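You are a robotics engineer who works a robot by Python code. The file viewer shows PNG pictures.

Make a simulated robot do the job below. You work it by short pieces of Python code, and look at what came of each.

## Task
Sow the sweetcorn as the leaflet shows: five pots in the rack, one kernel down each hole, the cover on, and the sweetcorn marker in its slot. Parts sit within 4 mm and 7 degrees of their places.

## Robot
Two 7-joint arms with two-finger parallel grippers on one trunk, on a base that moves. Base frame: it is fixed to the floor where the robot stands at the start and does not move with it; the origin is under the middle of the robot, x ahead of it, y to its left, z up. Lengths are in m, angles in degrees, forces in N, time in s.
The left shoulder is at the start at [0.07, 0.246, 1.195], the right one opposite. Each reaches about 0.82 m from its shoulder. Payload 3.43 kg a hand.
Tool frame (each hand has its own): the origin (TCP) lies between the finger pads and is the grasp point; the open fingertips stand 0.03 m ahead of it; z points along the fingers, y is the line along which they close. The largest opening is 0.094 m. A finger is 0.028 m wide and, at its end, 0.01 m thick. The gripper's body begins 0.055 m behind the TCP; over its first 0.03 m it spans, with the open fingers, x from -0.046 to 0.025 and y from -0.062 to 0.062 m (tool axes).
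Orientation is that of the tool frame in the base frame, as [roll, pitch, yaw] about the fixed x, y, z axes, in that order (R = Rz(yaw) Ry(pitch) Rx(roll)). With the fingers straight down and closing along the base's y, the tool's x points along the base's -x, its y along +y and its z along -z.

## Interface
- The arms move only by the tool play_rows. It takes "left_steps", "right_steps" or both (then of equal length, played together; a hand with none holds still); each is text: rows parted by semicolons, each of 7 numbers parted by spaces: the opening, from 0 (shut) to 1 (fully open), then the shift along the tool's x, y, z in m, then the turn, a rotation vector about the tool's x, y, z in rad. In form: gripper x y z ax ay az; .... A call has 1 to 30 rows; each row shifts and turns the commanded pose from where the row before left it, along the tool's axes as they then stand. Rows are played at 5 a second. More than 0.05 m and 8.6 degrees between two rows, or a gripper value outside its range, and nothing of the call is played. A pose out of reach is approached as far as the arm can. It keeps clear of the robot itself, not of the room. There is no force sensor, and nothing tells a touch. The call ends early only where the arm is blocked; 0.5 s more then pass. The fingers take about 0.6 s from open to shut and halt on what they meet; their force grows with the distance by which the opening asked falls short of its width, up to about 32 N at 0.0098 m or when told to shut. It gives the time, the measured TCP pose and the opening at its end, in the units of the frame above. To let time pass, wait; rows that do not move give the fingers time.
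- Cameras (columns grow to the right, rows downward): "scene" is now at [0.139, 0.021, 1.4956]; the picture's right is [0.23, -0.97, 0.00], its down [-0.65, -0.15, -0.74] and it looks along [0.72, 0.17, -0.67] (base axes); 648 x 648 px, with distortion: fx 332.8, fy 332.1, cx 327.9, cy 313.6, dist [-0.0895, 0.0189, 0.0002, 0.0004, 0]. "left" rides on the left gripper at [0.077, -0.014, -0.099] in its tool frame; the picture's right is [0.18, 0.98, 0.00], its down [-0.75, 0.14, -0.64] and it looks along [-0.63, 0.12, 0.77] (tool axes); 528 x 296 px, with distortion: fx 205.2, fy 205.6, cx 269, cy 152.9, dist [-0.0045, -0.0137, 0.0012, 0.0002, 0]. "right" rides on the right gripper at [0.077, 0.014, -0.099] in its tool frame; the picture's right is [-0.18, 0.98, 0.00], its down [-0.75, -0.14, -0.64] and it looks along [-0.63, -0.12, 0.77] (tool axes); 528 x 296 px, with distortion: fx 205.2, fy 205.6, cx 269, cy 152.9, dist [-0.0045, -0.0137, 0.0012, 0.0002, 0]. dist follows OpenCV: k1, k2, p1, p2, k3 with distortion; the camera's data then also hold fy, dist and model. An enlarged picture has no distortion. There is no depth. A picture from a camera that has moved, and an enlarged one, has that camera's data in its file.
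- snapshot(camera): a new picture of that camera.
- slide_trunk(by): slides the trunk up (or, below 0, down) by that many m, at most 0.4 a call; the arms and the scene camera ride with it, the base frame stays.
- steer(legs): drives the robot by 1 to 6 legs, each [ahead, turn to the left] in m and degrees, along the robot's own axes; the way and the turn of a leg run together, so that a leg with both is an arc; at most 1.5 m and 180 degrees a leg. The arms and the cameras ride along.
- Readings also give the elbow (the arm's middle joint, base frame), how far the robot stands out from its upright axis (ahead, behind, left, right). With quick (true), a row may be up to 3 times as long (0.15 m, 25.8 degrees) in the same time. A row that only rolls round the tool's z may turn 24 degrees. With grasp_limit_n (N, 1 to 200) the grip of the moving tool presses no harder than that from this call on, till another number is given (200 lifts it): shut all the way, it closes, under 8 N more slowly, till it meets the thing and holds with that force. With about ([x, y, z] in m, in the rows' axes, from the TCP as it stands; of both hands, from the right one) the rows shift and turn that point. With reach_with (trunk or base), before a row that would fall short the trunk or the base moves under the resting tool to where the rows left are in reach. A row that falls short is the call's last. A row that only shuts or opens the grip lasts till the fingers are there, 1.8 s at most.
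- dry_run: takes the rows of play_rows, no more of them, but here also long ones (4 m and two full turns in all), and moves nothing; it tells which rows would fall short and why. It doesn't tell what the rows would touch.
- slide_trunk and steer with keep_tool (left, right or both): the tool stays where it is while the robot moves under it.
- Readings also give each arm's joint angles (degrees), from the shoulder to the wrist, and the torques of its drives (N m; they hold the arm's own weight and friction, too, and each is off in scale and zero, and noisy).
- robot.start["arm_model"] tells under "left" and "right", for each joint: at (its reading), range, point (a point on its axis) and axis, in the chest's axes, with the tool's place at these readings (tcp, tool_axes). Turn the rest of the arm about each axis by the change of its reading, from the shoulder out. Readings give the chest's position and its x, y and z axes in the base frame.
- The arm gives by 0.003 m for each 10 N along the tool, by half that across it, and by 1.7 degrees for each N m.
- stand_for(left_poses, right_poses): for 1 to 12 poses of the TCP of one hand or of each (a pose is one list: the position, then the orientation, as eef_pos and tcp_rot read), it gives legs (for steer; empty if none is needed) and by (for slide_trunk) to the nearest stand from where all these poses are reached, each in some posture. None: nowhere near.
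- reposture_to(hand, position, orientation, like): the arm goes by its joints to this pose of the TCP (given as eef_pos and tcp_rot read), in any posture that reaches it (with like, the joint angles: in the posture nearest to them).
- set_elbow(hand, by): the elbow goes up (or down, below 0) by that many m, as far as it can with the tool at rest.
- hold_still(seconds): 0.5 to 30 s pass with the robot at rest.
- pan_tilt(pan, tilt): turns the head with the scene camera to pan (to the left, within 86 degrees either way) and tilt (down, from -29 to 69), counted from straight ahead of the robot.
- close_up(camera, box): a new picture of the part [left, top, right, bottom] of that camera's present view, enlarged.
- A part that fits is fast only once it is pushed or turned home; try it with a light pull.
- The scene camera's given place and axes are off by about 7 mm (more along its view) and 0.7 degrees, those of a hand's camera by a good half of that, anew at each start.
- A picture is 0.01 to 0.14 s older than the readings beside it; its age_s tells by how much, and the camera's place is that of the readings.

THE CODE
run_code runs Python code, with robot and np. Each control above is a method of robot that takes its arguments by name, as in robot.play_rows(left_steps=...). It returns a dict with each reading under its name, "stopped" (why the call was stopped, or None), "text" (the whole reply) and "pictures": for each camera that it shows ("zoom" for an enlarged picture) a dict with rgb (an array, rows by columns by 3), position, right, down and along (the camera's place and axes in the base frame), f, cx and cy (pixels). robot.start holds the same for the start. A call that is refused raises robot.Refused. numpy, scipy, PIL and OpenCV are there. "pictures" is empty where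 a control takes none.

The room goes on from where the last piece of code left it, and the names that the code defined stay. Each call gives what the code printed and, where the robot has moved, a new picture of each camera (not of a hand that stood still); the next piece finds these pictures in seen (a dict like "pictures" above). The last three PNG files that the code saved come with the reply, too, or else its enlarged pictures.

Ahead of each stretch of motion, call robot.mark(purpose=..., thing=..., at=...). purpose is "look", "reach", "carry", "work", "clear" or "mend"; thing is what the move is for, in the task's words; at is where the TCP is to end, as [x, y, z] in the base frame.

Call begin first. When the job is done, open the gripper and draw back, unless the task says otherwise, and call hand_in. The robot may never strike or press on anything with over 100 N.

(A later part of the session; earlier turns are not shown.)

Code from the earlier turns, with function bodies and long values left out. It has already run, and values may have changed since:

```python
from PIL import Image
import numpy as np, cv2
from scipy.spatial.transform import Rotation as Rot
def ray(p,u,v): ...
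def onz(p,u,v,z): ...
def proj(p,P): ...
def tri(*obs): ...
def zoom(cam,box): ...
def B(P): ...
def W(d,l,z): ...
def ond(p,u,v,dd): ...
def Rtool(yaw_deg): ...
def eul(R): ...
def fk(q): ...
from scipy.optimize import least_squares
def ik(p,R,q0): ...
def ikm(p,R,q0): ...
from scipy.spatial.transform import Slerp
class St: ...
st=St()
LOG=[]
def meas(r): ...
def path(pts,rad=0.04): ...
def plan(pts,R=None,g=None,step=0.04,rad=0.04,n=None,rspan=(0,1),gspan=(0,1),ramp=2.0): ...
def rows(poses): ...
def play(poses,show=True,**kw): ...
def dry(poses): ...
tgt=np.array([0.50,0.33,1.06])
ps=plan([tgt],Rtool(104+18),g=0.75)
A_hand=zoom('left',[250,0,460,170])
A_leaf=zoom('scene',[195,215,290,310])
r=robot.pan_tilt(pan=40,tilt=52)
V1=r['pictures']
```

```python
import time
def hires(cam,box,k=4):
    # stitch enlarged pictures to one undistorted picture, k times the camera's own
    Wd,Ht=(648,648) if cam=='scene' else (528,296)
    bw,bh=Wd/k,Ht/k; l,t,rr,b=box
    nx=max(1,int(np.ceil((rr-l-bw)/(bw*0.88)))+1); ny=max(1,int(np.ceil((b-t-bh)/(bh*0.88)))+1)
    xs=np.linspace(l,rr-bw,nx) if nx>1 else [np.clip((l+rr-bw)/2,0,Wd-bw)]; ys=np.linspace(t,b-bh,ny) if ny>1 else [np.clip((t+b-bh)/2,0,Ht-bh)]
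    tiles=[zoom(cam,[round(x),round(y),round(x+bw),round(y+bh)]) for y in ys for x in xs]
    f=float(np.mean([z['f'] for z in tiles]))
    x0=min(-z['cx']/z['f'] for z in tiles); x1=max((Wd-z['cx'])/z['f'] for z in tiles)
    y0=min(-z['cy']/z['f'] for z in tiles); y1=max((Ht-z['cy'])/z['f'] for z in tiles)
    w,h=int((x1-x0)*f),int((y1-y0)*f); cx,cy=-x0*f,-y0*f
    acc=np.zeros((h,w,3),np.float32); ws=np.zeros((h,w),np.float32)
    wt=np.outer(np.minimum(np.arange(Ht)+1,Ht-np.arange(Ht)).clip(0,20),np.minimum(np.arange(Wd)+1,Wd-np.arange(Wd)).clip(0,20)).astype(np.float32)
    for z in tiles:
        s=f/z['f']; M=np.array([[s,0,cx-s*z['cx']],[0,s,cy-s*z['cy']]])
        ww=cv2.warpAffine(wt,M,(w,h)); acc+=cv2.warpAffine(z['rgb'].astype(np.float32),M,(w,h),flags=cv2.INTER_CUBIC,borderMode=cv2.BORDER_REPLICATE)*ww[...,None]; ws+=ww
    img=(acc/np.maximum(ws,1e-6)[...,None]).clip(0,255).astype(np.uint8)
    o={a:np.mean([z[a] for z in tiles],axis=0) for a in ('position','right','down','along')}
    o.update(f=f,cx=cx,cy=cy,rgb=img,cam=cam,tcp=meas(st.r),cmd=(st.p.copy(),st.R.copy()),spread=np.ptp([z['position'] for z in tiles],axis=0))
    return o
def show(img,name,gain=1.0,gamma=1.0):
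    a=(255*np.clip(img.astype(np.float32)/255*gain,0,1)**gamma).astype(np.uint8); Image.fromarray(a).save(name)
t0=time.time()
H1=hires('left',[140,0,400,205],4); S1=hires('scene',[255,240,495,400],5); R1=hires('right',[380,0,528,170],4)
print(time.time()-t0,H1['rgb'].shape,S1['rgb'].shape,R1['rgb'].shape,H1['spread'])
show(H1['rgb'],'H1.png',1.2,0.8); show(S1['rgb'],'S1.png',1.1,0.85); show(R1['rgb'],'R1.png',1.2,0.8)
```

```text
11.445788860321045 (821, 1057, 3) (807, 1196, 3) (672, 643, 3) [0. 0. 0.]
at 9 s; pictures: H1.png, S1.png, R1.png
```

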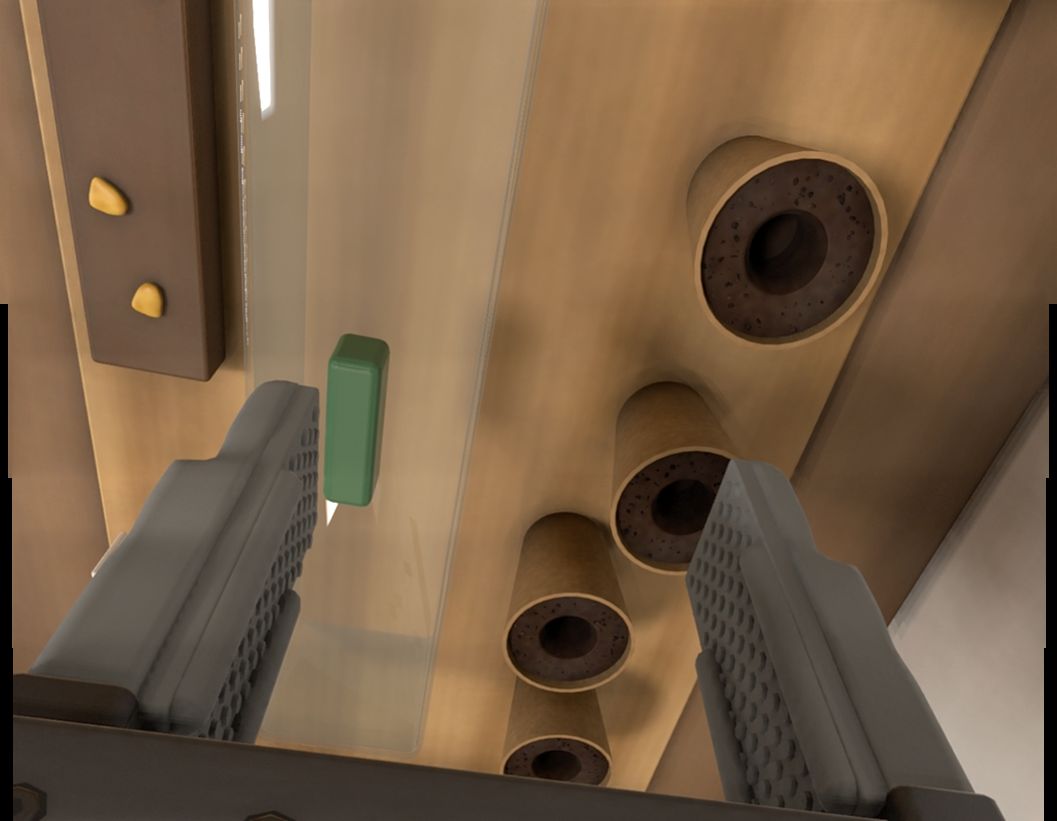

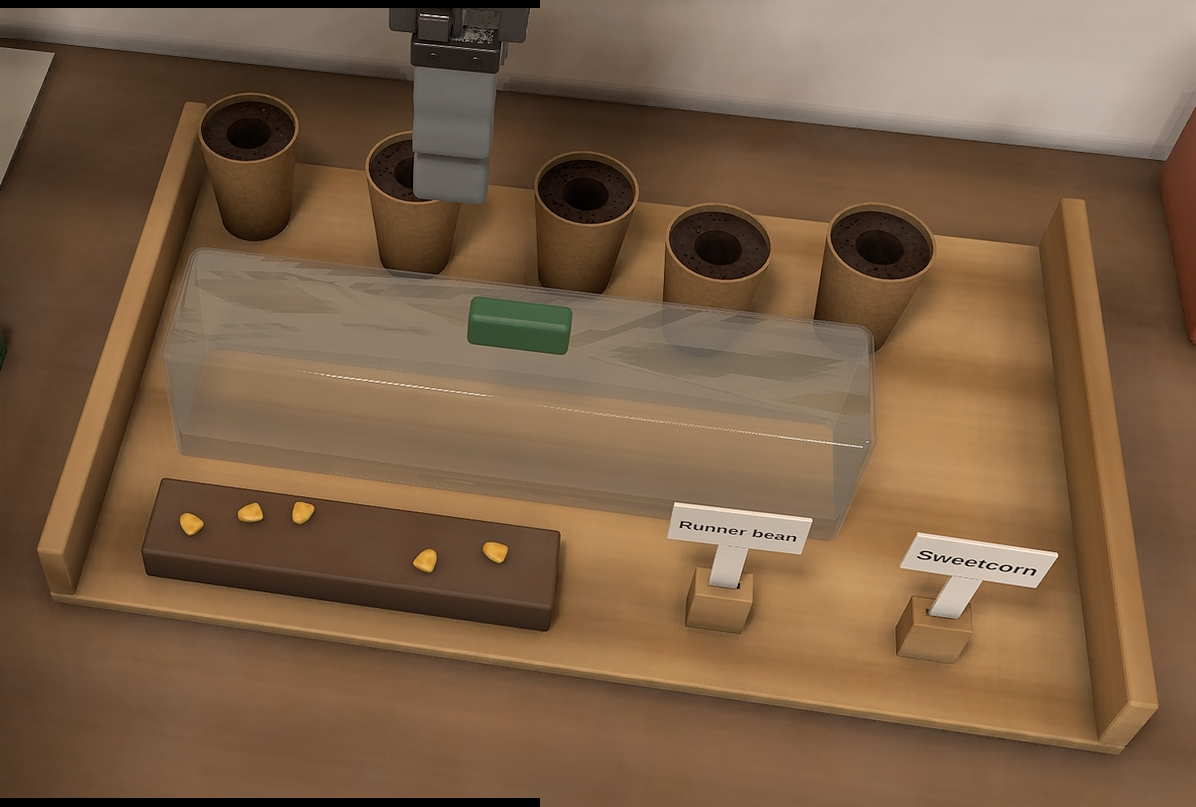

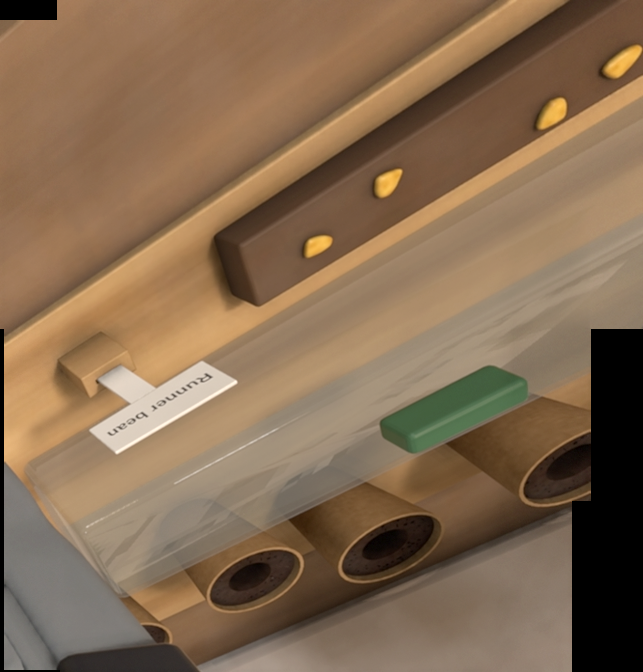

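```python
from scipy.ndimage import map_coordinates, gaussian_filter
CAL={'scene':np.zeros(6),'left':np.zeros(6),'right':np.zeros(6)}
def corr(p,c=None):
    c=CAL[p['cam']] if c is None else c
    Rm=np.column_stack([p['right'],p['down'],p['along']]); U,_,Vt=np.linalg.svd(Rm); Rm=U@Vt
    R2=Rm@Rot.from_rotvec(c[3:6]).as_matrix()
    q=dict(p); q.update(position=p['position']+Rm@c[:3],right=R2[:,0],down=R2[:,1],along=R2[:,2]); return q
def projN(p,P):
    q=np.atleast_2d(P)-p['position']; z=q@p['along']
    return np.column_stack([p['cx']+p['f']*(q@p['right'])/z,p['cy']+p['f']*(q@p['down'])/z])
def onzN(p,uv,z):
    uv=np.atleast_2d(uv); d=p['along'][None]+np.outer((uv[:,0]-p['cx'])/p['f'],p['right'])+np.outer((uv[:,1]-p['cy'])/p['f'],p['down'])
    return p['position']+d*((z-p['position'][2])/d[:,2])[:,None]
def blob(p,u,v,rad=30):
    im=p['rgb'].astype(float); u,v=int(u),int(v); x0,y0=max(u-rad,0),max(v-rad,0); sub=im[y0:v+rad,x0:u+rad]
    s=sub[...,0]-sub[...,2]; m=(s>0.5*(np.percentile(s,98)+np.percentile(s,20))).astype(np.uint8)
    n,lab,stt,cen=cv2.connectedComponentsWithStats(m); i=1+np.argmin(np.linalg.norm(cen[1:]-[u-x0,v-y0],axis=1)+1000*(stt[1:,4]<30))
    cs,_=cv2.findContours((lab==i).astype(np.uint8),cv2.RETR_EXTERNAL,cv2.CHAIN_APPROX_NONE); h=cv2.convexHull(cs[0]); M=cv2.moments(h)
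    return np.array([M['m10']/M['m00']+x0,M['m01']/M['m00']+y0])
def ridge_pts(p,ell,srch=6,half=3,amin=6):
    (cx,cy),(a,b),ang=ell; g=gaussian_filter(p['rgb'][...,0].astype(float),0.8); out=[]
    t=np.linspace(0,2*np.pi,72,endpoint=False); c,s=np.cos(np.radians(ang)),np.sin(np.radians(ang)); Rr=np.array([[c,-s],[s,c]])
    P=np.column_stack([a/2*np.cos(t),b/2*np.sin(t)])@Rr.T+[cx,cy]; Nn=np.column_stack([b*np.cos(t),a*np.sin(t)])@Rr.T; Nn/=np.linalg.norm(Nn,axis=1)[:,None]
    o=np.arange(-srch,srch+.01,.25)
    for q,n in zip(P,Nn):
        f=lambda k: map_coordinates(g,[(q[1]+(o+k)*n[1]),(q[0]+(o+k)*n[0])],order=1)
        sc_=np.minimum(f(0)-f(-half),f(0)-f(half)); i=np.argmax(sc_)
        if sc_[i]>amin and 0<i<len(o)-1: out.append(q+o[i]*n)
    return np.array(out)
def ell_of(p,C,r):
    t=np.linspace(0,2*np.pi,60); return cv2.fitEllipse(projN(p,C+r*np.column_stack([np.cos(t),np.sin(t),0*t])).astype(np.float32))
def elldist(e,pts):
    (cx,cy),(a,b),ang=e; c,s=np.cos(np.radians(ang)),np.sin(np.radians(ang)); q=(pts-[cx,cy])@np.array([[c,-s],[s,c]])
    return (np.hypot(q[:,0]/(a/2),q[:,1]/(b/2))-1)*np.sqrt(a*b)/2
def rim(p,u,v,z=0.93,r=0.0235,half=3,srch=8):
    pc=corr(p); e=ell_of(pc,onzN(pc,[u,v],z)[0],r); e=((u,v),e[1],e[2])
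    for sr,tol in ((srch,3),(4,1.5),(3,1.0)):
        pts=ridge_pts(p,e,sr,half)
        best=None; rng=np.random.default_rng(0)
        for it in range(150):
            e2=cv2.fitEllipse(pts[rng.choice(len(pts),7,replace=False)].astype(np.float32))
            if not(0.85<max(e2[1])/max(e[1])<1.15 and 0.85<min(e2[1])/min(e[1])<1.15): continue
            k=np.abs(elldist(e2,pts))<tol
            if best is None or k.sum()>best.sum(): best=k
        pts=pts[best]; e=cv2.fitEllipse(pts.astype(np.float32))
    return pts
PT={}; CI={}
def addpt(name,p,uv,sig=1.5): PT.setdefault(name,[]).append((p,np.array(uv,float),sig))
def addci(name,p,pts): CI.setdefault(name,[]).append((p,pts))
for nm,obs in {'k4':[(H1,109,196),(S1,425,560),(R1,388,182)],'k5':[(H1,148,300),(S1,495,552),(R1,318,245)],'k3':[(S1,303,512),(R1,551,113)],'k2':[(S1,250,512),(R1,622,61)]}.items():
    for p,u,v in obs: b=blob(p,u,v); addpt(nm,p,b,1.0); print(nm,b)
for nm,obs in {'p1':[(S1,249,128,2.5)],'p2':[(H1,790,249,6),(S1,416,166,2.5)],'p3':[(H1,682,510,4),(S1,587,188,2.5)],'p4':[(H1,568,642,4),(S1,717,243,2.5),(R1,390,546,3)],'p5':[(S1,881,241,2.5),(R1,255,580,3)]}.items():
    for p,u,v,h in obs:
        pts=rim(p,u,v,half=h); addci(nm,p,pts); print(nm,p['cam'],len(pts))
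def overlay(p,name):
    im=p['rgb'].copy()
    for k,o in CI.items():
        for q,pts in o:
            if q is p:
                for a in pts: cv2.circle(im,(int(round(a[0])),int(round(a[1]))),1,(0,255,255),-1)
    for k,o in PT.items():
        for q,a,_ in o:
            if q is p: cv2.drawMarker(im,(int(round(a[0])),int(round(a[1]))),(255,0,0),cv2.MARKER_CROSS,9,1)
    show(im,name,1.1,0.85)
overlay(H1,'H1.png');overlay(S1,'S1.png')
```

```text
k4 [105.0795 197.8081]
k4 [425.7414 560.1295]
k4 [387.9333 182.2414]
k5 [146.8014 300.372 ]
k5 [495.1079 550.8741]
k5 [317.5058 244.9114]
k3 [301.7725 511.5027]
k3 [553.6089 112.9519]
k2 [250.4306 512.4733]
k2 [623.1732  61.4624]
p1 scene 66
p2 left 65
p2 scene 40
p3 left 45
p3 scene 72
p4 left 64
p4 scene 56
p4 right 63
p5 scene 60
p5 right 72
at 9 s; pictures: H1.png, S1.png
```

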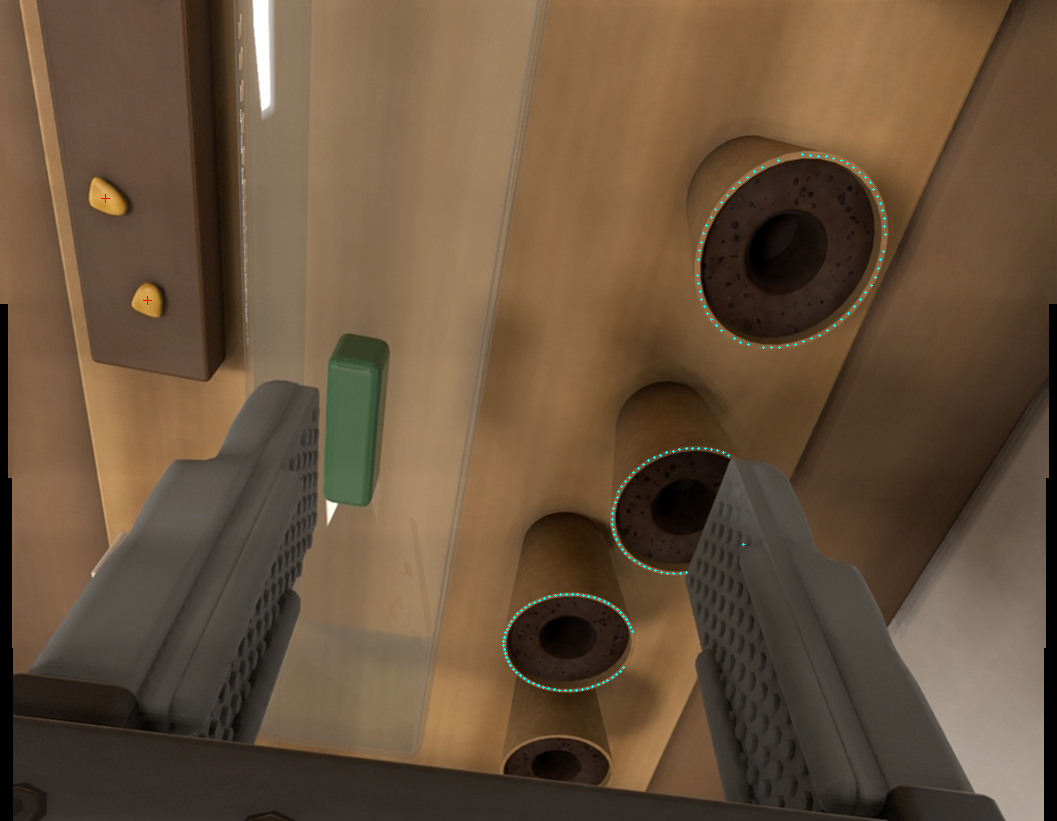

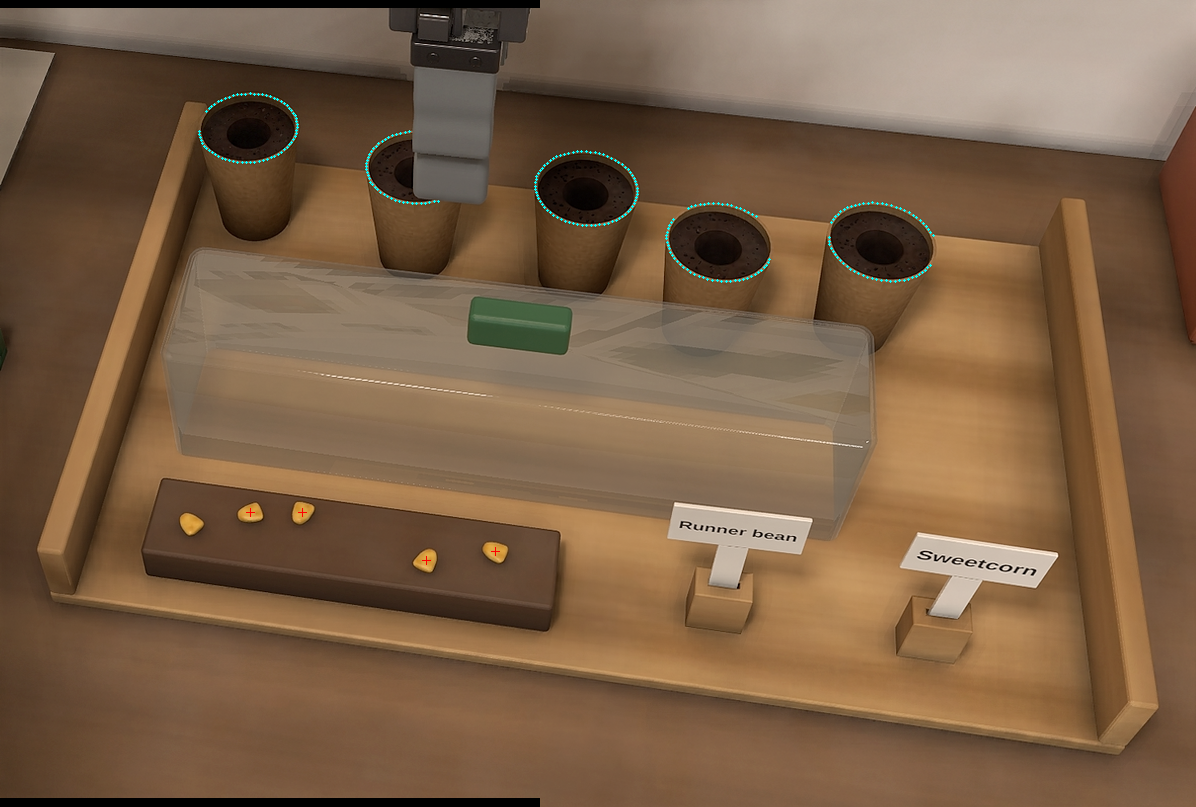

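```python
PT['k4'][0]=(H1,np.array([108.5,197.]),1.0); PT['k3'][1]=(R1,np.array([552,113.5]),1.5); PT['k2'][1]=(R1,np.array([622,61.5]),1.5)
addpt('padFR',H1,(208,379),2);addpt('padFR',S1,(560,531),2);addpt('padFR',R1,(259,305),2)
addpt('padNR',H1,(92,359),2);addpt('padNR',S1,(552,606),2);addpt('padNR',R1,(238,243),2.5)
for nm,a,b in [('rbTL',(675,502),(237,381)),('rbTR',(813,519),(116,453)),('rbBL',(668,538),(206,361)),('rbBR',(802,555),(89,430))]:
    addpt(nm,S1,a,1.5); addpt(nm,R1,b,1.5)
TOOLPT=[]  # (picture, tool point, uv, sigma)
CIRC_GROUP=lambda nm: nm[0]
SOL={}
def solve(verbose=True):
    cams=['scene','left','right']; pn=[k for k in PT if len(PT[k])>=2]; cn=list(CI); gs=sorted({CIRC_GROUP(k) for k in cn})
    views=[]
    for o in list(PT.values())+list(CI.values()):
        for e in o:
            if e[0]['cam']=='left' and not any(e[0] is v for v in views): views.append(e[0])
    x0=[CAL[c] for c in cams]+[np.zeros(6) for v in views]
    for k in pn: x0.append(tri(*[(corr(p),*uv) for p,uv,_ in PT[k]])[0])
    for g in gs: x0.append(np.array(SOL.get('G'+g,[0.93,0.0235])))
    for k in cn:
        p,pts=CI[k][0]; x0.append(onzN(corr(p),pts,SOL.get('G'+CIRC_GROUP(k),[0.93])[0]).mean(0)[:2])
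    idx=np.cumsum([0]+[len(a) for a in x0]); x0=np.concatenate(x0)
    def unpack(x):
        it=iter([x[idx[i]:idx[i+1]] for i in range(len(idx)-1)])
        return {c:next(it) for c in cams},[next(it) for v in views],{k:next(it) for k in pn},{g:next(it) for g in gs},{k:next(it) for k in cn}
    def f(x,rep=False):
        C,Vw,Pp,G,Cc=unpack(x); res=[]; cache={}
        def cp(p):
            if id(p) not in cache:
                c=C[p['cam']].copy()
                for v,d in zip(views,Vw):
                    if v is p: c=c+d
                cache[id(p)]=corr(p,c)
            return cache[id(p)]
        res.append(C['scene']/np.r_[0.004,0.004,0.007,[np.radians(0.5)]*3])
        for c in cams[1:]: res.append(C[c]/np.r_[0.0025,0.0025,0.004,[np.radians(0.3)]*3])
        for d in Vw: res.append(d/np.r_[[0.0004]*3,[np.radians(0.06)]*3])
        for k in pn:
            for p,uv,s in PT[k]:
                e=(projN(cp(p),Pp[k])[0]-uv); res.append(e/s)
                if rep and np.abs(e/s).max()>1.5: print('  big',k,p['cam'],e)
        ks=[Pp[k][2] for k in pn if k[0]=='k' and len(k)==2]
        if ks: res.append((np.array(ks)-np.mean(ks))/0.0004)
        for a,b in SAMEZ:
            if a in Pp and b in Pp: res.append([(Pp[a][2]-Pp[b][2])/0.0003])
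        for k in cn:
            z,rad=G[CIRC_GROUP(k)]
            for p,pts in CI[k]:
                q=cp(p); Q=onzN(q,pts,z); dv=Q[:,:2]-Cc[k]; Q2=np.column_stack([Cc[k]+dv/np.linalg.norm(dv,axis=1)[:,None]*rad,Q[:,2]])
                e=np.linalg.norm(projN(q,Q2)-pts,axis=1)*np.sign(np.linalg.norm(dv,axis=1)-rad)
                res.append(e/(0.8*np.sqrt(len(pts)/6)))
                if rep: print('  circ',k,p['cam'],'rms %.2f'%e.std(),'mean %.2f'%e.mean())
        for p,tp,uv,s in TOOLPT:
            tpos,tR=p['tcp']; e=projN(corr(p,C[p['cam']]),tpos+tR@np.array(tp))[0]-uv; res.append(e/s)
            if rep: print('  tool',p['cam'],e)
        return np.concatenate(res)
    s=least_squares(f,x0,x_scale=0.001,loss='soft_l1',f_scale=2.0)
    C,Vw,Pp,G,Cc=unpack(s.x); CAL.update(C)
    cov=np.linalg.inv(s.jac.T@s.jac); sd=unpack(np.sqrt(np.diag(cov)))
    for v,d in zip(views,Vw): v['dv']=d
    SOL.update(Pp); SOL.update({'G'+g:G[g] for g in gs}); SOL.update({k:np.r_[Cc[k],G[CIRC_GROUP(k)][0]] for k in cn})
    if verbose:
        f(s.x,True); print('cost',s.cost)
        for c in cams: print(c,C[c][:3]*1000,np.degrees(C[c][3:]),'sd',(sd[0][c][:3]*1000).round(1),np.degrees(sd[0][c][3:]).round(2))
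        for d in Vw: print('  view',(d[:3]*1000).round(2),np.degrees(d[3:]).round(2))
        for k in pn: print(k,B(Pp[k]),(sd[2][k]*1000).round(1))
        for g in gs: print('G',g,G[g],(sd[3][g]*1000).round(1))
        for k in cn: print(k,B(SOL[k]),(sd[4][k]*1000).round(1))
SAMEZ=[('padFR','padNR'),('rbTL','rbTR'),('rbBL','rbBR')]
solve()
def drawtool(p,im,op,col=(255,0,0),c=None):
    tp,tR=p['tcp']; q=corr(p,c)
    for s in (-1,1):
        for a,b in [((-.014,s*op/2,.03),(.014,s*op/2,.03)),((.014,s*op/2,.03),(.014,s*op/2,-.0)),((-.014,s*op/2,.03),(-.014,s*op/2,-.0)),((.014,s*op/2,.03),(.014,s*(op/2+.01),.03)),((-.014,s*(op/2+.01),.03),(.014,s*(op/2+.01),.03)),((-.014,s*op/2,.03),(-.014,s*(op/2+.01),.03))]:
            u=projN(q,[tp+tR@np.array(a),tp+tR@np.array(b)]); cv2.line(im,tuple(int(round(x)) for x in u[0]),tuple(int(round(x)) for x in u[1]),col,1,cv2.LINE_AA)
im=H1['rgb'].copy(); drawtool(H1,im,0.0708); drawtool(H1,im,0.0708,(0,255,0),np.zeros(6)); show(im[330:,150:900],'H1.png',1.3,0.8)
im=S1['rgb'].copy(); drawtool(S1,im,0.0708); drawtool(S1,im,0.0708,(0,255,0),np.zeros(6)); show(cv2.resize(im[:260,330:590],None,fx=3,fy=3,interpolation=cv2.INTER_CUBIC),'S1.png',1.2,0.85)
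```

```text
big k4 scene [-2.0554 11.0607]
  big k4 right [1.0659 4.2905]
  big k5 scene [ 0.6378 13.6024]
  big k5 right [14.6263  2.5576]
  big k3 scene [11.3338  0.3927]
  big k3 right [ 2.5748 -2.8651]
  big k2 scene [ 7.368  -0.2585]
  big k2 right [  0.8163 -11.0603]
  big padFR scene [0.7315 9.5629]
  big padFR right [39.0509  0.0858]
  big padNR scene [-1.351  13.7974]
  big padNR right [14.2075 20.5324]
  big rbTL scene [-1.2727 -3.7006]
  big rbTL right [-3.7191 -1.055 ]
  big rbTR scene [-0.5083  2.932 ]
  big rbTR right [1.5566 3.8682]
  big rbBL scene [ 1.5368 -3.9511]
  big rbBL right [-1.059 -8.559]
  big rbBR scene [0.3283 2.862 ]
  big rbBR right [2.5262 1.6598]
  circ p1 scene rms 0.52 mean 0.24
  circ p2 left rms 0.54 mean -0.20
  circ p2 scene rms 0.68 mean 0.02
  circ p3 left rms 0.39 mean -0.48
  circ p3 scene rms 1.05 mean -0.25
  circ p4 left rms 0.31 mean -0.13
  circ p4 scene rms 2.32 mean 0.21
  circ p4 right rms 6.84 mean -1.57
  circ p5 scene rms 2.16 mean -0.86
  circ p5 right rms 20.03 mean 18.08
cost 1777.4684285772953
scene [40.2577 10.6903 -3.6368] [ 0.091  -3.2611 -0.5379] sd [6.2 4.9 7.1] [0.26 0.33 0.28]
left [-1.5301 -1.6249  7.9379] [-0.0443  0.2938 -0.4639] sd [2.6 2.5 6.1] [0.22 0.29 0.34]
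right [ 103.3276    2.5739 -153.7888] [  0.2879 -21.9808   2.8536] sd [7.3 2.5 6.3] [0.21 0.37 0.33]
  view [-0.04 -0.04  0.06] [-0.    0.01 -0.01]
k4 [ 0.6007 -0.1432  0.8811] [3.2 4.8 7.5]
k5 [ 0.6092 -0.1728  0.881 ] [3.2 5.  7.5]
k3 [ 0.6222 -0.0903  0.881 ] [3.2 4.6 7.5]
k2 [ 0.618  -0.0664  0.8809] [3.3 4.5 7.5]
padFR [ 0.6272 -0.1986  0.8786] [3.2 5.3 7.7]
padNR [ 0.588  -0.199   0.8786] [3.3 5.4 7.7]
rbTL [ 0.4533 -0.2265  1.1771] [11.1  6.4 16.4]
rbTR [ 0.4521 -0.2564  1.1771] [11.4  6.3 16.4]
rbBL [ 0.4254 -0.2246  1.2054] [10.1  6.4 15.2]
rbBR [ 0.4242 -0.2502  1.2055] [10.2  6.4 15.2]
G p [0.9271 0.0241] [6.9 0.4]
p1 [ 0.8078 -0.0206  0.9271] [4.  4.3]
p2 [ 0.7936 -0.1069  0.9271] [4.  4.4]
p3 [ 0.7929 -0.1882  0.9271] [4.1 4.8]
p4 [ 0.7694 -0.2517  0.9271] [4.1 5.4]
p5 [ 0.7779 -0.3222  0.9271] [4.4 6.1]
at 9 s; pictures: H1.png, S1.png
```

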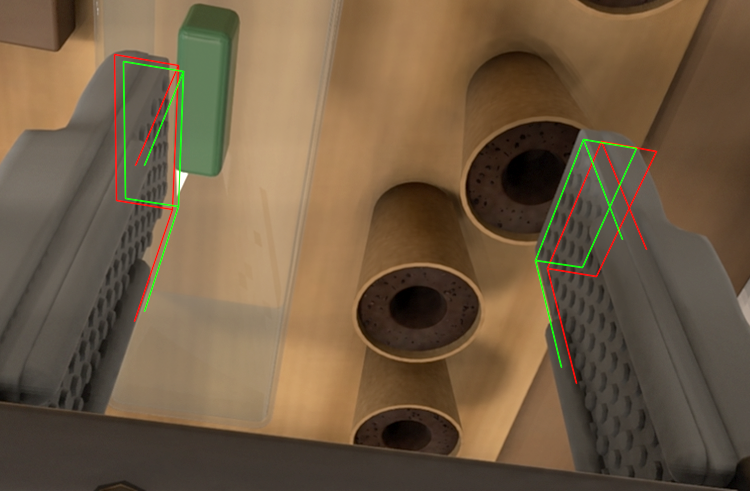

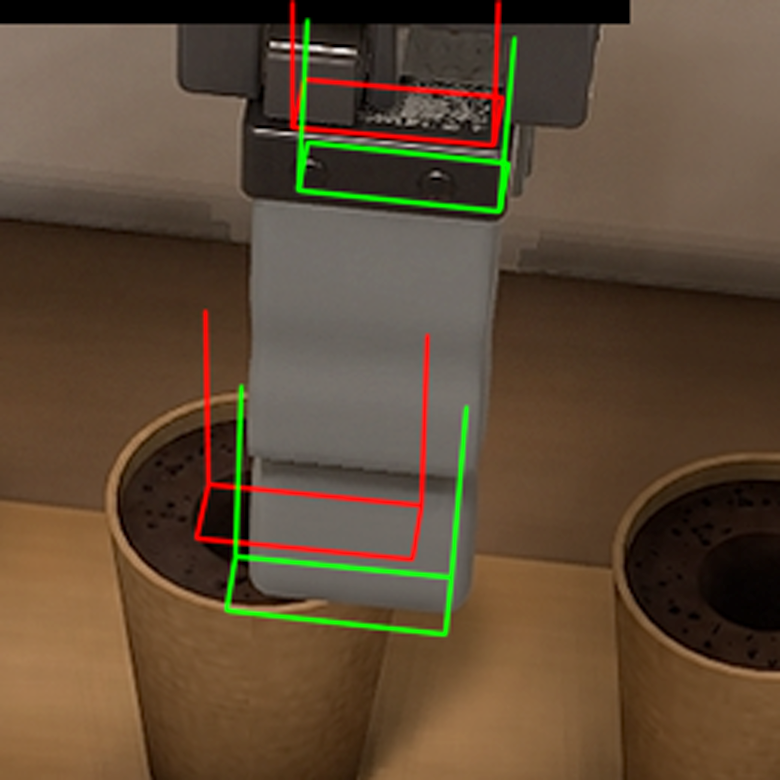

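```python
for c in CAL: CAL[c]=np.zeros(6)
SOL.clear()
for k in CI: print(k,projN(R1,onzN(S1,[e for e in CI[k] if e[0] is S1][0][1],0.93).mean(0)))
a=CI['p4'].pop(); b=CI['p5'].pop(); CI['p3'].append(a); CI['p4'].append(b)
solve()
im=H1['rgb'].copy(); drawtool(H1,im,0.0708); drawtool(H1,im,0.0708,(0,255,0),np.zeros(6)); show(im[330:,150:900],'H1.png',1.3,0.8)
im=S1['rgb'].copy(); drawtool(S1,im,0.0708); drawtool(S1,im,0.0708,(0,255,0),np.zeros(6)); show(cv2.resize(im[:260,330:590],None,fx=3,fy=3,interpolation=cv2.INTER_CUBIC),'S1.png',1.2,0.85)
```

```text
p1 [[778.4524 396.3586]]
p2 [[589.241  455.0031]]
p3 [[377.3666 555.5721]]
p4 [[251.5387 581.5209]]
p5 [[127.4803 654.3747]]
  circ p1 scene rms 0.18 mean -0.09
  circ p2 left rms 0.51 mean 0.04
  circ p2 scene rms 0.28 mean -0.13
  circ p3 left rms 0.27 mean -0.01
  circ p3 scene rms 0.16 mean -0.00
  circ p3 right rms 0.33 mean -0.00
  circ p4 left rms 0.20 mean -0.09
  circ p4 scene rms 0.31 mean 0.11
  circ p4 right rms 0.31 mean 0.00
  circ p5 scene rms 0.23 mean 0.12
cost 12.201526226926852
scene [  1.0381  -0.4688 -12.9143] [-0.4378 -0.5352 -0.1274] sd [2.8 2.8 4. ] [0.22 0.21 0.19]
left [0.0701 0.8877 0.867 ] [ 0.0032 -0.186   0.1663] sd [2.4 2.1 2.8] [0.21 0.25 0.23]
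right [ 1.2283 -1.4624  1.5917] [-0.1708  0.0086 -0.2211] sd [2.5 2.  2.9] [0.19 0.2  0.19]
  view [0.   0.02 0.01] [ 0.   -0.01  0.01]
k4 [ 0.6025 -0.1368  0.8929] [2.3 2.2 3.4]
k5 [ 0.6111 -0.1659  0.8933] [2.3 2.1 3.4]
k3 [ 0.6181 -0.0802  0.893 ] [2.4 2.4 3.5]
k2 [ 0.6141 -0.0581  0.8931] [2.4 2.5 3.5]
padFR [ 0.6275 -0.1918  0.8894] [2.4 2.2 3.5]
padNR [ 0.5891 -0.1919  0.8895] [2.4 2.1 3.5]
rbTL [ 0.6086 -0.2338  0.9513] [2.5 2.1 3.3]
rbTR [ 0.6093 -0.2872  0.9514] [2.6 2.2 3.3]
rbBL [ 0.6061 -0.2342  0.9297] [2.6 2.1 3.5]
rbBR [ 0.6062 -0.2879  0.9297] [2.6 2.2 3.5]
G p [0.9332 0.0242] [3.3 0.2]
p1 [ 0.8086 -0.0198  0.9332] [3. 3.]
p2 [ 0.7944 -0.1052  0.9332] [2.9 2.5]
p3 [ 0.7928 -0.1868  0.9332] [3.  2.3]
p4 [ 0.7679 -0.2502  0.9332] [2.9 2.2]
p5 [ 0.7795 -0.3239  0.9332] [3.1 2.4]
at 9 s; pictures: H1.png, S1.png
```

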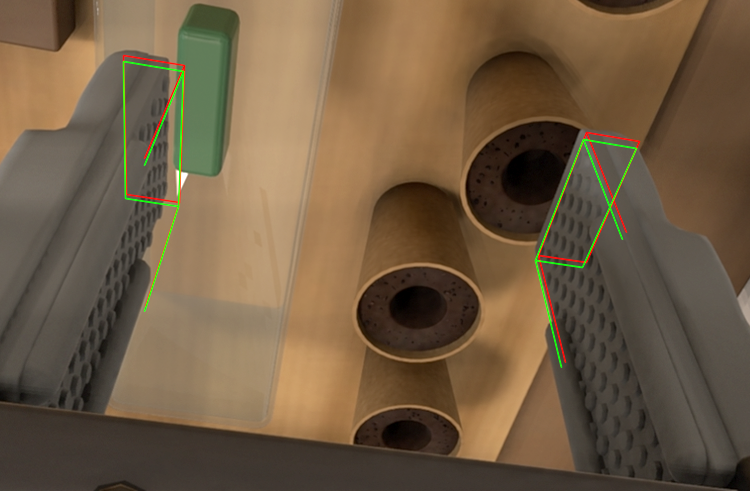

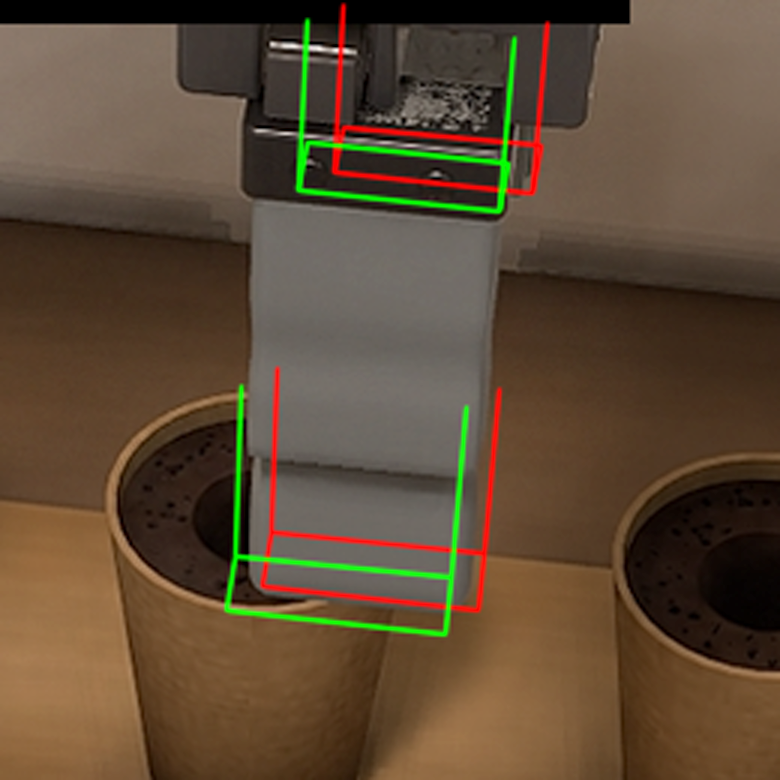

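```python
op=0.0708
TOOLPT[:]=[(H1,(0.014,-op/2-.0005,0.03),np.array([320,386.]),4),(H1,(0.014,op/2+.0005,0.03),np.array([733,456.]),4),(H1,(-0.014,op/2+.0005,0.03),np.array([686,579.]),4),(S1,(0,-op/2-0.0095,0.0295),np.array([450.7,201]),2.5)]
solve()
S1b=hires('scene',[140,160,270,345],5); show(S1b['rgb'],'S1b.png',1.3,0.8)
S1c=hires('scene',[285,165,393,273],6); show(S1c['rgb'],'S1c.png',1.2,0.8)
```

```text
circ p1 scene rms 0.18 mean -0.09
  circ p2 left rms 0.51 mean 0.03
  circ p2 scene rms 0.28 mean -0.12
  circ p3 left rms 0.27 mean -0.01
  circ p3 scene rms 0.17 mean 0.00
  circ p3 right rms 0.33 mean 0.01
  circ p4 left rms 0.21 mean -0.10
  circ p4 scene rms 0.31 mean 0.12
  circ p4 right rms 0.31 mean 0.01
  circ p5 scene rms 0.24 mean 0.14
  tool left [1.7554 0.877 ]
  tool left [-0.3785 -0.5309]
  tool left [-1.294  0.327]
  tool scene [-0.4198 -0.8408]
cost 12.901928162731199
scene [  1.4321  -1.3963 -11.9268] [-0.4071 -0.4705 -0.1049] sd [2.4 2.4 3.5] [0.2  0.19 0.18]
left [1.2679 1.9497 1.6494] [-0.0169 -0.1645  0.2337] sd [0.8 0.7 1.2] [0.2  0.24 0.22]
right [ 1.6796 -0.6133  2.567 ] [-0.22   -0.0032 -0.1674] sd [2.3 1.6 2.2] [0.18 0.19 0.17]
  view [ 0.01  0.01 -0.04] [ 0.   -0.01  0.01]
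k4 [ 0.6043 -0.1377  0.893 ] [1.  0.8 1.7]
k5 [ 0.6128 -0.1668  0.8934] [1.  0.8 1.7]
k3 [ 0.6199 -0.0812  0.8931] [1.1 0.9 1.8]
k2 [ 0.6159 -0.059   0.8932] [1.1 0.9 1.8]
padFR [ 0.6292 -0.1927  0.8896] [1.1 1.  1.8]
padNR [ 0.5908 -0.1928  0.8896] [1.2 1.  1.8]
rbTL [ 0.6103 -0.2347  0.9514] [1.5 1.2 2. ]
rbTR [ 0.6109 -0.2881  0.9514] [1.6 1.3 2. ]
rbBL [ 0.6078 -0.2351  0.9298] [1.6 1.2 2.1]
rbBR [ 0.6078 -0.2888  0.9297] [1.6 1.3 2.1]
G p [0.9335 0.0242] [1.5 0.1]
p1 [ 0.8103 -0.021   0.9335] [1.2 1. ]
p2 [ 0.796  -0.1063  0.9335] [1.  0.7]
p3 [ 0.7944 -0.1879  0.9335] [1.1 0.8]
p4 [ 0.7694 -0.2513  0.9335] [1.1 1. ]
p5 [ 0.7811 -0.3249  0.9335] [1.4 1.4]
at 9 s; pictures: S1b.png, S1c.png
```

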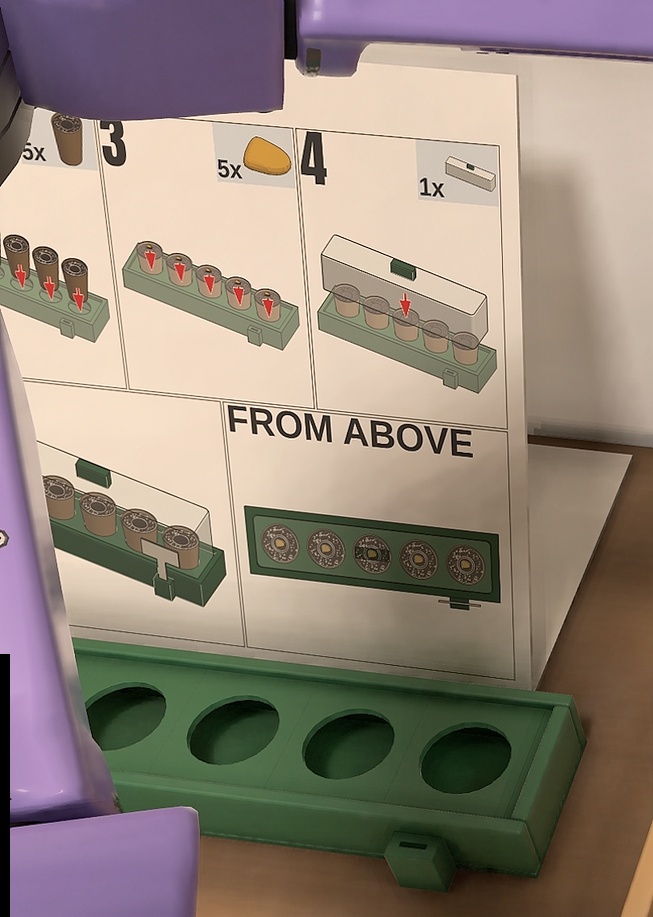

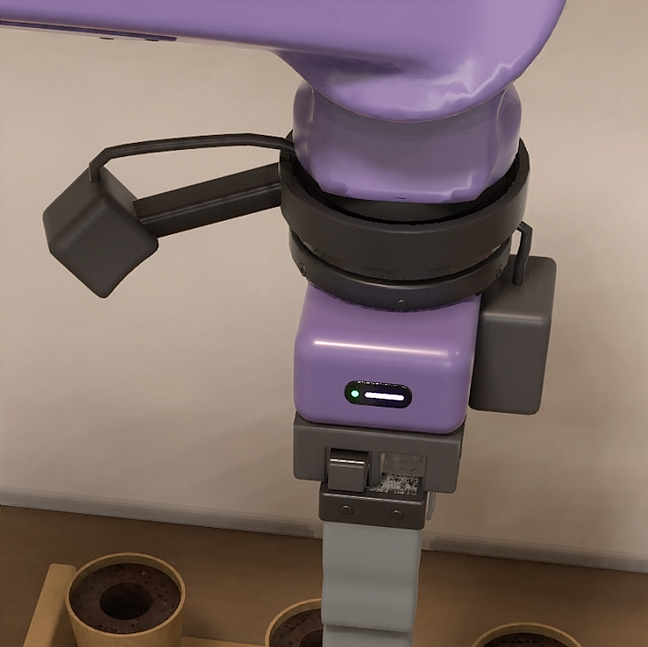

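```python
c1=corr(S1); c1b=corr(S1b); c1c=corr(S1c)
A_leaf['cam']='scene'
print('leaflet top right',[B(x) if i==0 else x for i,x in enumerate(tri((c1b,518,75),(corr(A_leaf),538,56)))])
print('leaflet base right',B(onz(c1b,533,690,0.862)),'stand back',B(onz(c1b,632,455,0.862)))
print('cam housing',B(ond(c1c,43,217,0.729-0.014))-B(st.p),B(ond(c1c,104,297,0.729-0.03))-B(st.p))
for z in (0.886,0.89,0.894): print(z,[B(onz(c1b,u,v,z))[:2] for u,v in [(233,732),(348,745),(466,759)]])
for z in (0.935,0.94): print('cover top',z,[B(onz(c1,u,v,z))[:2] for u,v in [(192,246),(876,327),(876,447),(162,354)]])
print('cover bottom',[B(onz(c1,u,v,0.869))[:2] for u,v in [(181,455),(836,542)]])
h1=corr(H1)
print('cover far wall H1',[B(onz(h1,u,v,0.869))[:2] for u,v in [(545,0),(485,380),(420,750)]],[B(onz(h1,u,v,0.935))[:2] for u,v in [(545,0),(485,380),(420,750)]])
print('knob',B(tri((h1,352,433),(c1,520,314))[0]))
print('pot bottoms',B(onz(c1,255,240,0.869)),B(onz(h1,666,382,0.869)),B(onz(h1,565,513,0.869)))
print('tray wall top',B(onz(c1,196,103,0.905)),B(onz(c1,50,550,0.905)),'bottom',B(onz(c1,53,600,0.86)))
```

```text
leaflet top right [array([0.8855, 0.1213, 1.1218]), [0.0004, 0.0004]]
leaflet base right [0.7388 0.1225 0.862 ] stand back [0.9253 0.1206 0.862 ]
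cam housing [-0.0142  0.1011  0.1123] [-0.0302  0.0811  0.0991]
0.886 [array([0.6709, 0.2507]), array([0.6719, 0.1909]), array([0.6724, 0.1302])]
0.89 [array([0.6681, 0.2479]), array([0.669 , 0.1885]), array([0.6696, 0.1283])]
0.894 [array([0.6653, 0.2452]), array([0.6662, 0.1861]), array([0.6668, 0.1263])]
cover top 0.935 [array([ 0.7282, -0.0115]), array([ 0.7273, -0.3204]), array([ 0.6618, -0.3182]), array([ 0.6644, -0.0124])]
cover top 0.94 [array([ 0.7239, -0.0129]), array([ 0.723, -0.319]), array([ 0.6581, -0.3168]), array([ 0.6606, -0.0138])]
cover bottom [array([ 0.6569, -0.0163]), array([ 0.6557, -0.3164])]
cover far wall H1 [array([ 0.7233, -0.0682]), array([ 0.7246, -0.1835]), array([ 0.7234, -0.3975])] [array([ 0.7216, -0.0654]), array([ 0.7226, -0.1544]), array([ 0.7217, -0.3195])]
knob [ 0.6893 -0.1647  0.9607]
pot bottoms [ 0.7943 -0.0241  0.869 ] [ 0.7913 -0.1713  0.869 ] [ 0.767 -0.235  0.869]
tray wall top [0.8525 0.0169 0.905 ] [0.5773 0.0185 0.905 ] bottom [0.5779 0.0246 0.86  ]
at 9 s; pictures: none, as the robot has not moved
```

```python
R0=Rtool(103.6)
def mark(purpose,thing,at): robot.mark(purpose=purpose,thing=thing,at=[round(float(x),4) for x in at])
ZG=0.9415
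p1=SOL['p1']
mark('reach','pot',[p1[0],p1[1],ZG])
ps=plan([[p1[0],p1[1],1.035],[p1[0],p1[1],0.995]],R0,rad=0.05)
dry(ps); r=play(ps)
H2=hires('left',[170,0,370,200],4); show(H2['rgb'],'H2.png',1.2,0.8)
```

```text
every row is in reach
t 10.3 stop None cmd [ 0.8103 -0.021   0.995 ] err mm [-0.6445  0.1938 -1.1   ] rot err [-0.12  0.07  0.2 ] open 0.0708 q [134.3, 63.1, 28.8, 86.7, -44.3, -85.7, -23.4] elbow [0.5515 0.1715 1.2779]
at 10 s; pictures: scene, left, H2.png
```

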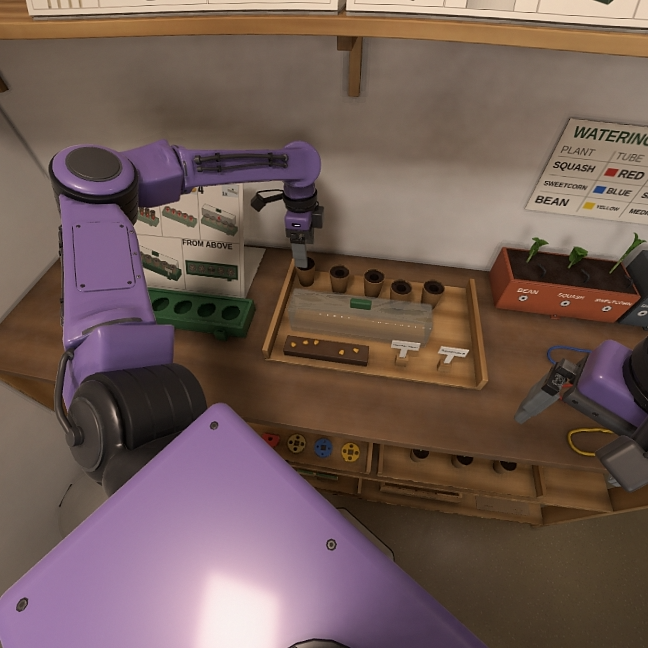

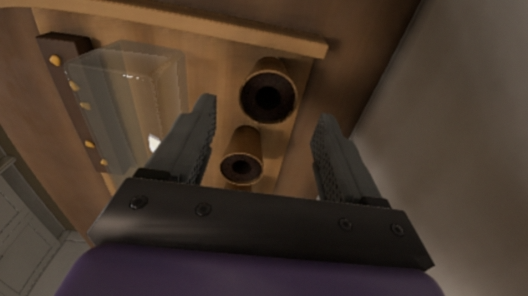

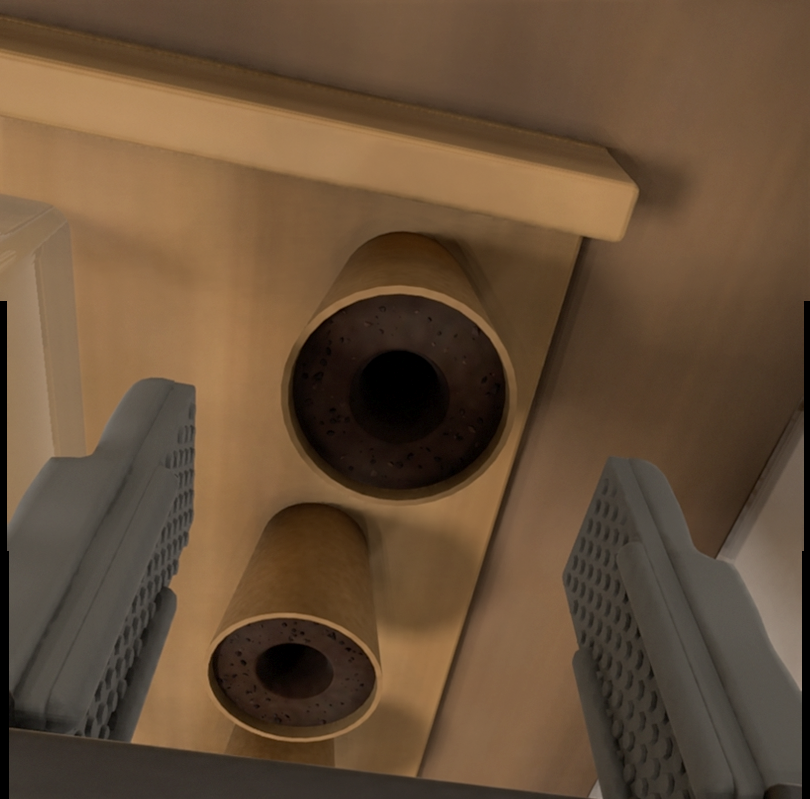

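```python
def rimk(p,k,half):
    pc=corr(p); e=ell_of(pc,SOL[k],SOL['Gp'][1]); return rim(p,e[0][0],e[0][1],z=SOL[k][2],r=SOL['Gp'][1],half=half)
for k,h in (('p1',7),('p2',5)):
    pts=rimk(H2,k,h); addci(k,H2,pts); print(k,len(pts))
H2b=hires('left',[30,30,130,180],5)
for k in ('k2','k3','k4','k5'): print(k,projN(corr(H2b),SOL[k]))
solve()
overlay(H2,'H2.png'); show(H2b['rgb'],'H2b.png',1.2,0.8)
```

```text
p1 29
p2 60
k2 [[258.8832 287.0014]]
k3 [[317.6558 378.8648]]
k4 [[337.3196 552.6498]]
k5 [[404.6557 633.6937]]
  circ p1 scene rms 0.24 mean -0.19
  circ p1 left rms 2.30 mean 2.13
  circ p2 left rms 0.52 mean -0.47
  circ p2 scene rms 0.30 mean -0.24
  circ p2 left rms 0.51 mean -0.73
  circ p3 left rms 0.32 mean -0.11
  circ p3 scene rms 0.20 mean -0.12
  circ p3 right rms 0.30 mean -0.11
  circ p4 left rms 0.23 mean -0.22
  circ p4 scene rms 0.33 mean 0.01
  circ p4 right rms 0.30 mean -0.11
  circ p5 scene rms 0.24 mean 0.01
  tool left [0.9735 1.9157]
  tool left [-0.3981 -0.4878]
  tool left [-1.1641  0.236 ]
  tool scene [-0.9879 -0.0015]
cost 62.649664224146264
scene [  0.9958   0.0416 -16.5651] [-0.2879 -0.437  -0.0537] sd [2.2 2.4 2.8] [0.19 0.17 0.16]
left [1.4096 1.2477 1.7116] [-0.249  -0.2201  0.3486] sd [0.7 0.7 1.2] [0.18 0.22 0.18]
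right [-1.1013 -0.8563  0.7672] [-0.3238 -0.0228 -0.0931] sd [1.9 1.6 2.1] [0.18 0.18 0.16]
  view [ 0.71  0.08 -0.99] [0.01 0.05 0.04]
  view [-0.59 -0.15  0.85] [-0.01 -0.06 -0.02]
k4 [ 0.6046 -0.1378  0.8915] [1.  0.8 1.3]
k5 [ 0.6131 -0.1671  0.8919] [1.  0.8 1.3]
k3 [ 0.6204 -0.0808  0.8916] [1.  0.8 1.4]
k2 [ 0.6164 -0.0584  0.8917] [1.  0.9 1.4]
padFR [ 0.6296 -0.1932  0.8881] [1.1 0.9 1.4]
padNR [ 0.5909 -0.1933  0.8881] [1.1 1.  1.4]
rbTL [ 0.6101 -0.2355  0.9508] [1.5 1.1 1.9]
rbTR [ 0.6107 -0.2893  0.9508] [1.6 1.1 1.9]
rbBL [ 0.6077 -0.2359  0.9289] [1.6 1.1 2. ]
rbBR [ 0.6077 -0.2901  0.9289] [1.6 1.2 2. ]
G p [0.9329 0.0244] [1.1 0.1]
p1 [ 0.8124 -0.0203  0.9329] [0.8 0.7]
p2 [ 0.7976 -0.1064  0.9329] [0.7 0.7]
p3 [ 0.796  -0.1886  0.9329] [0.8 0.8]
p4 [ 0.7707 -0.2525  0.9329] [0.9 0.9]
p5 [ 0.7823 -0.3267  0.9329] [1.2 1.2]
at 10 s; pictures: H2.png, H2b.png
```

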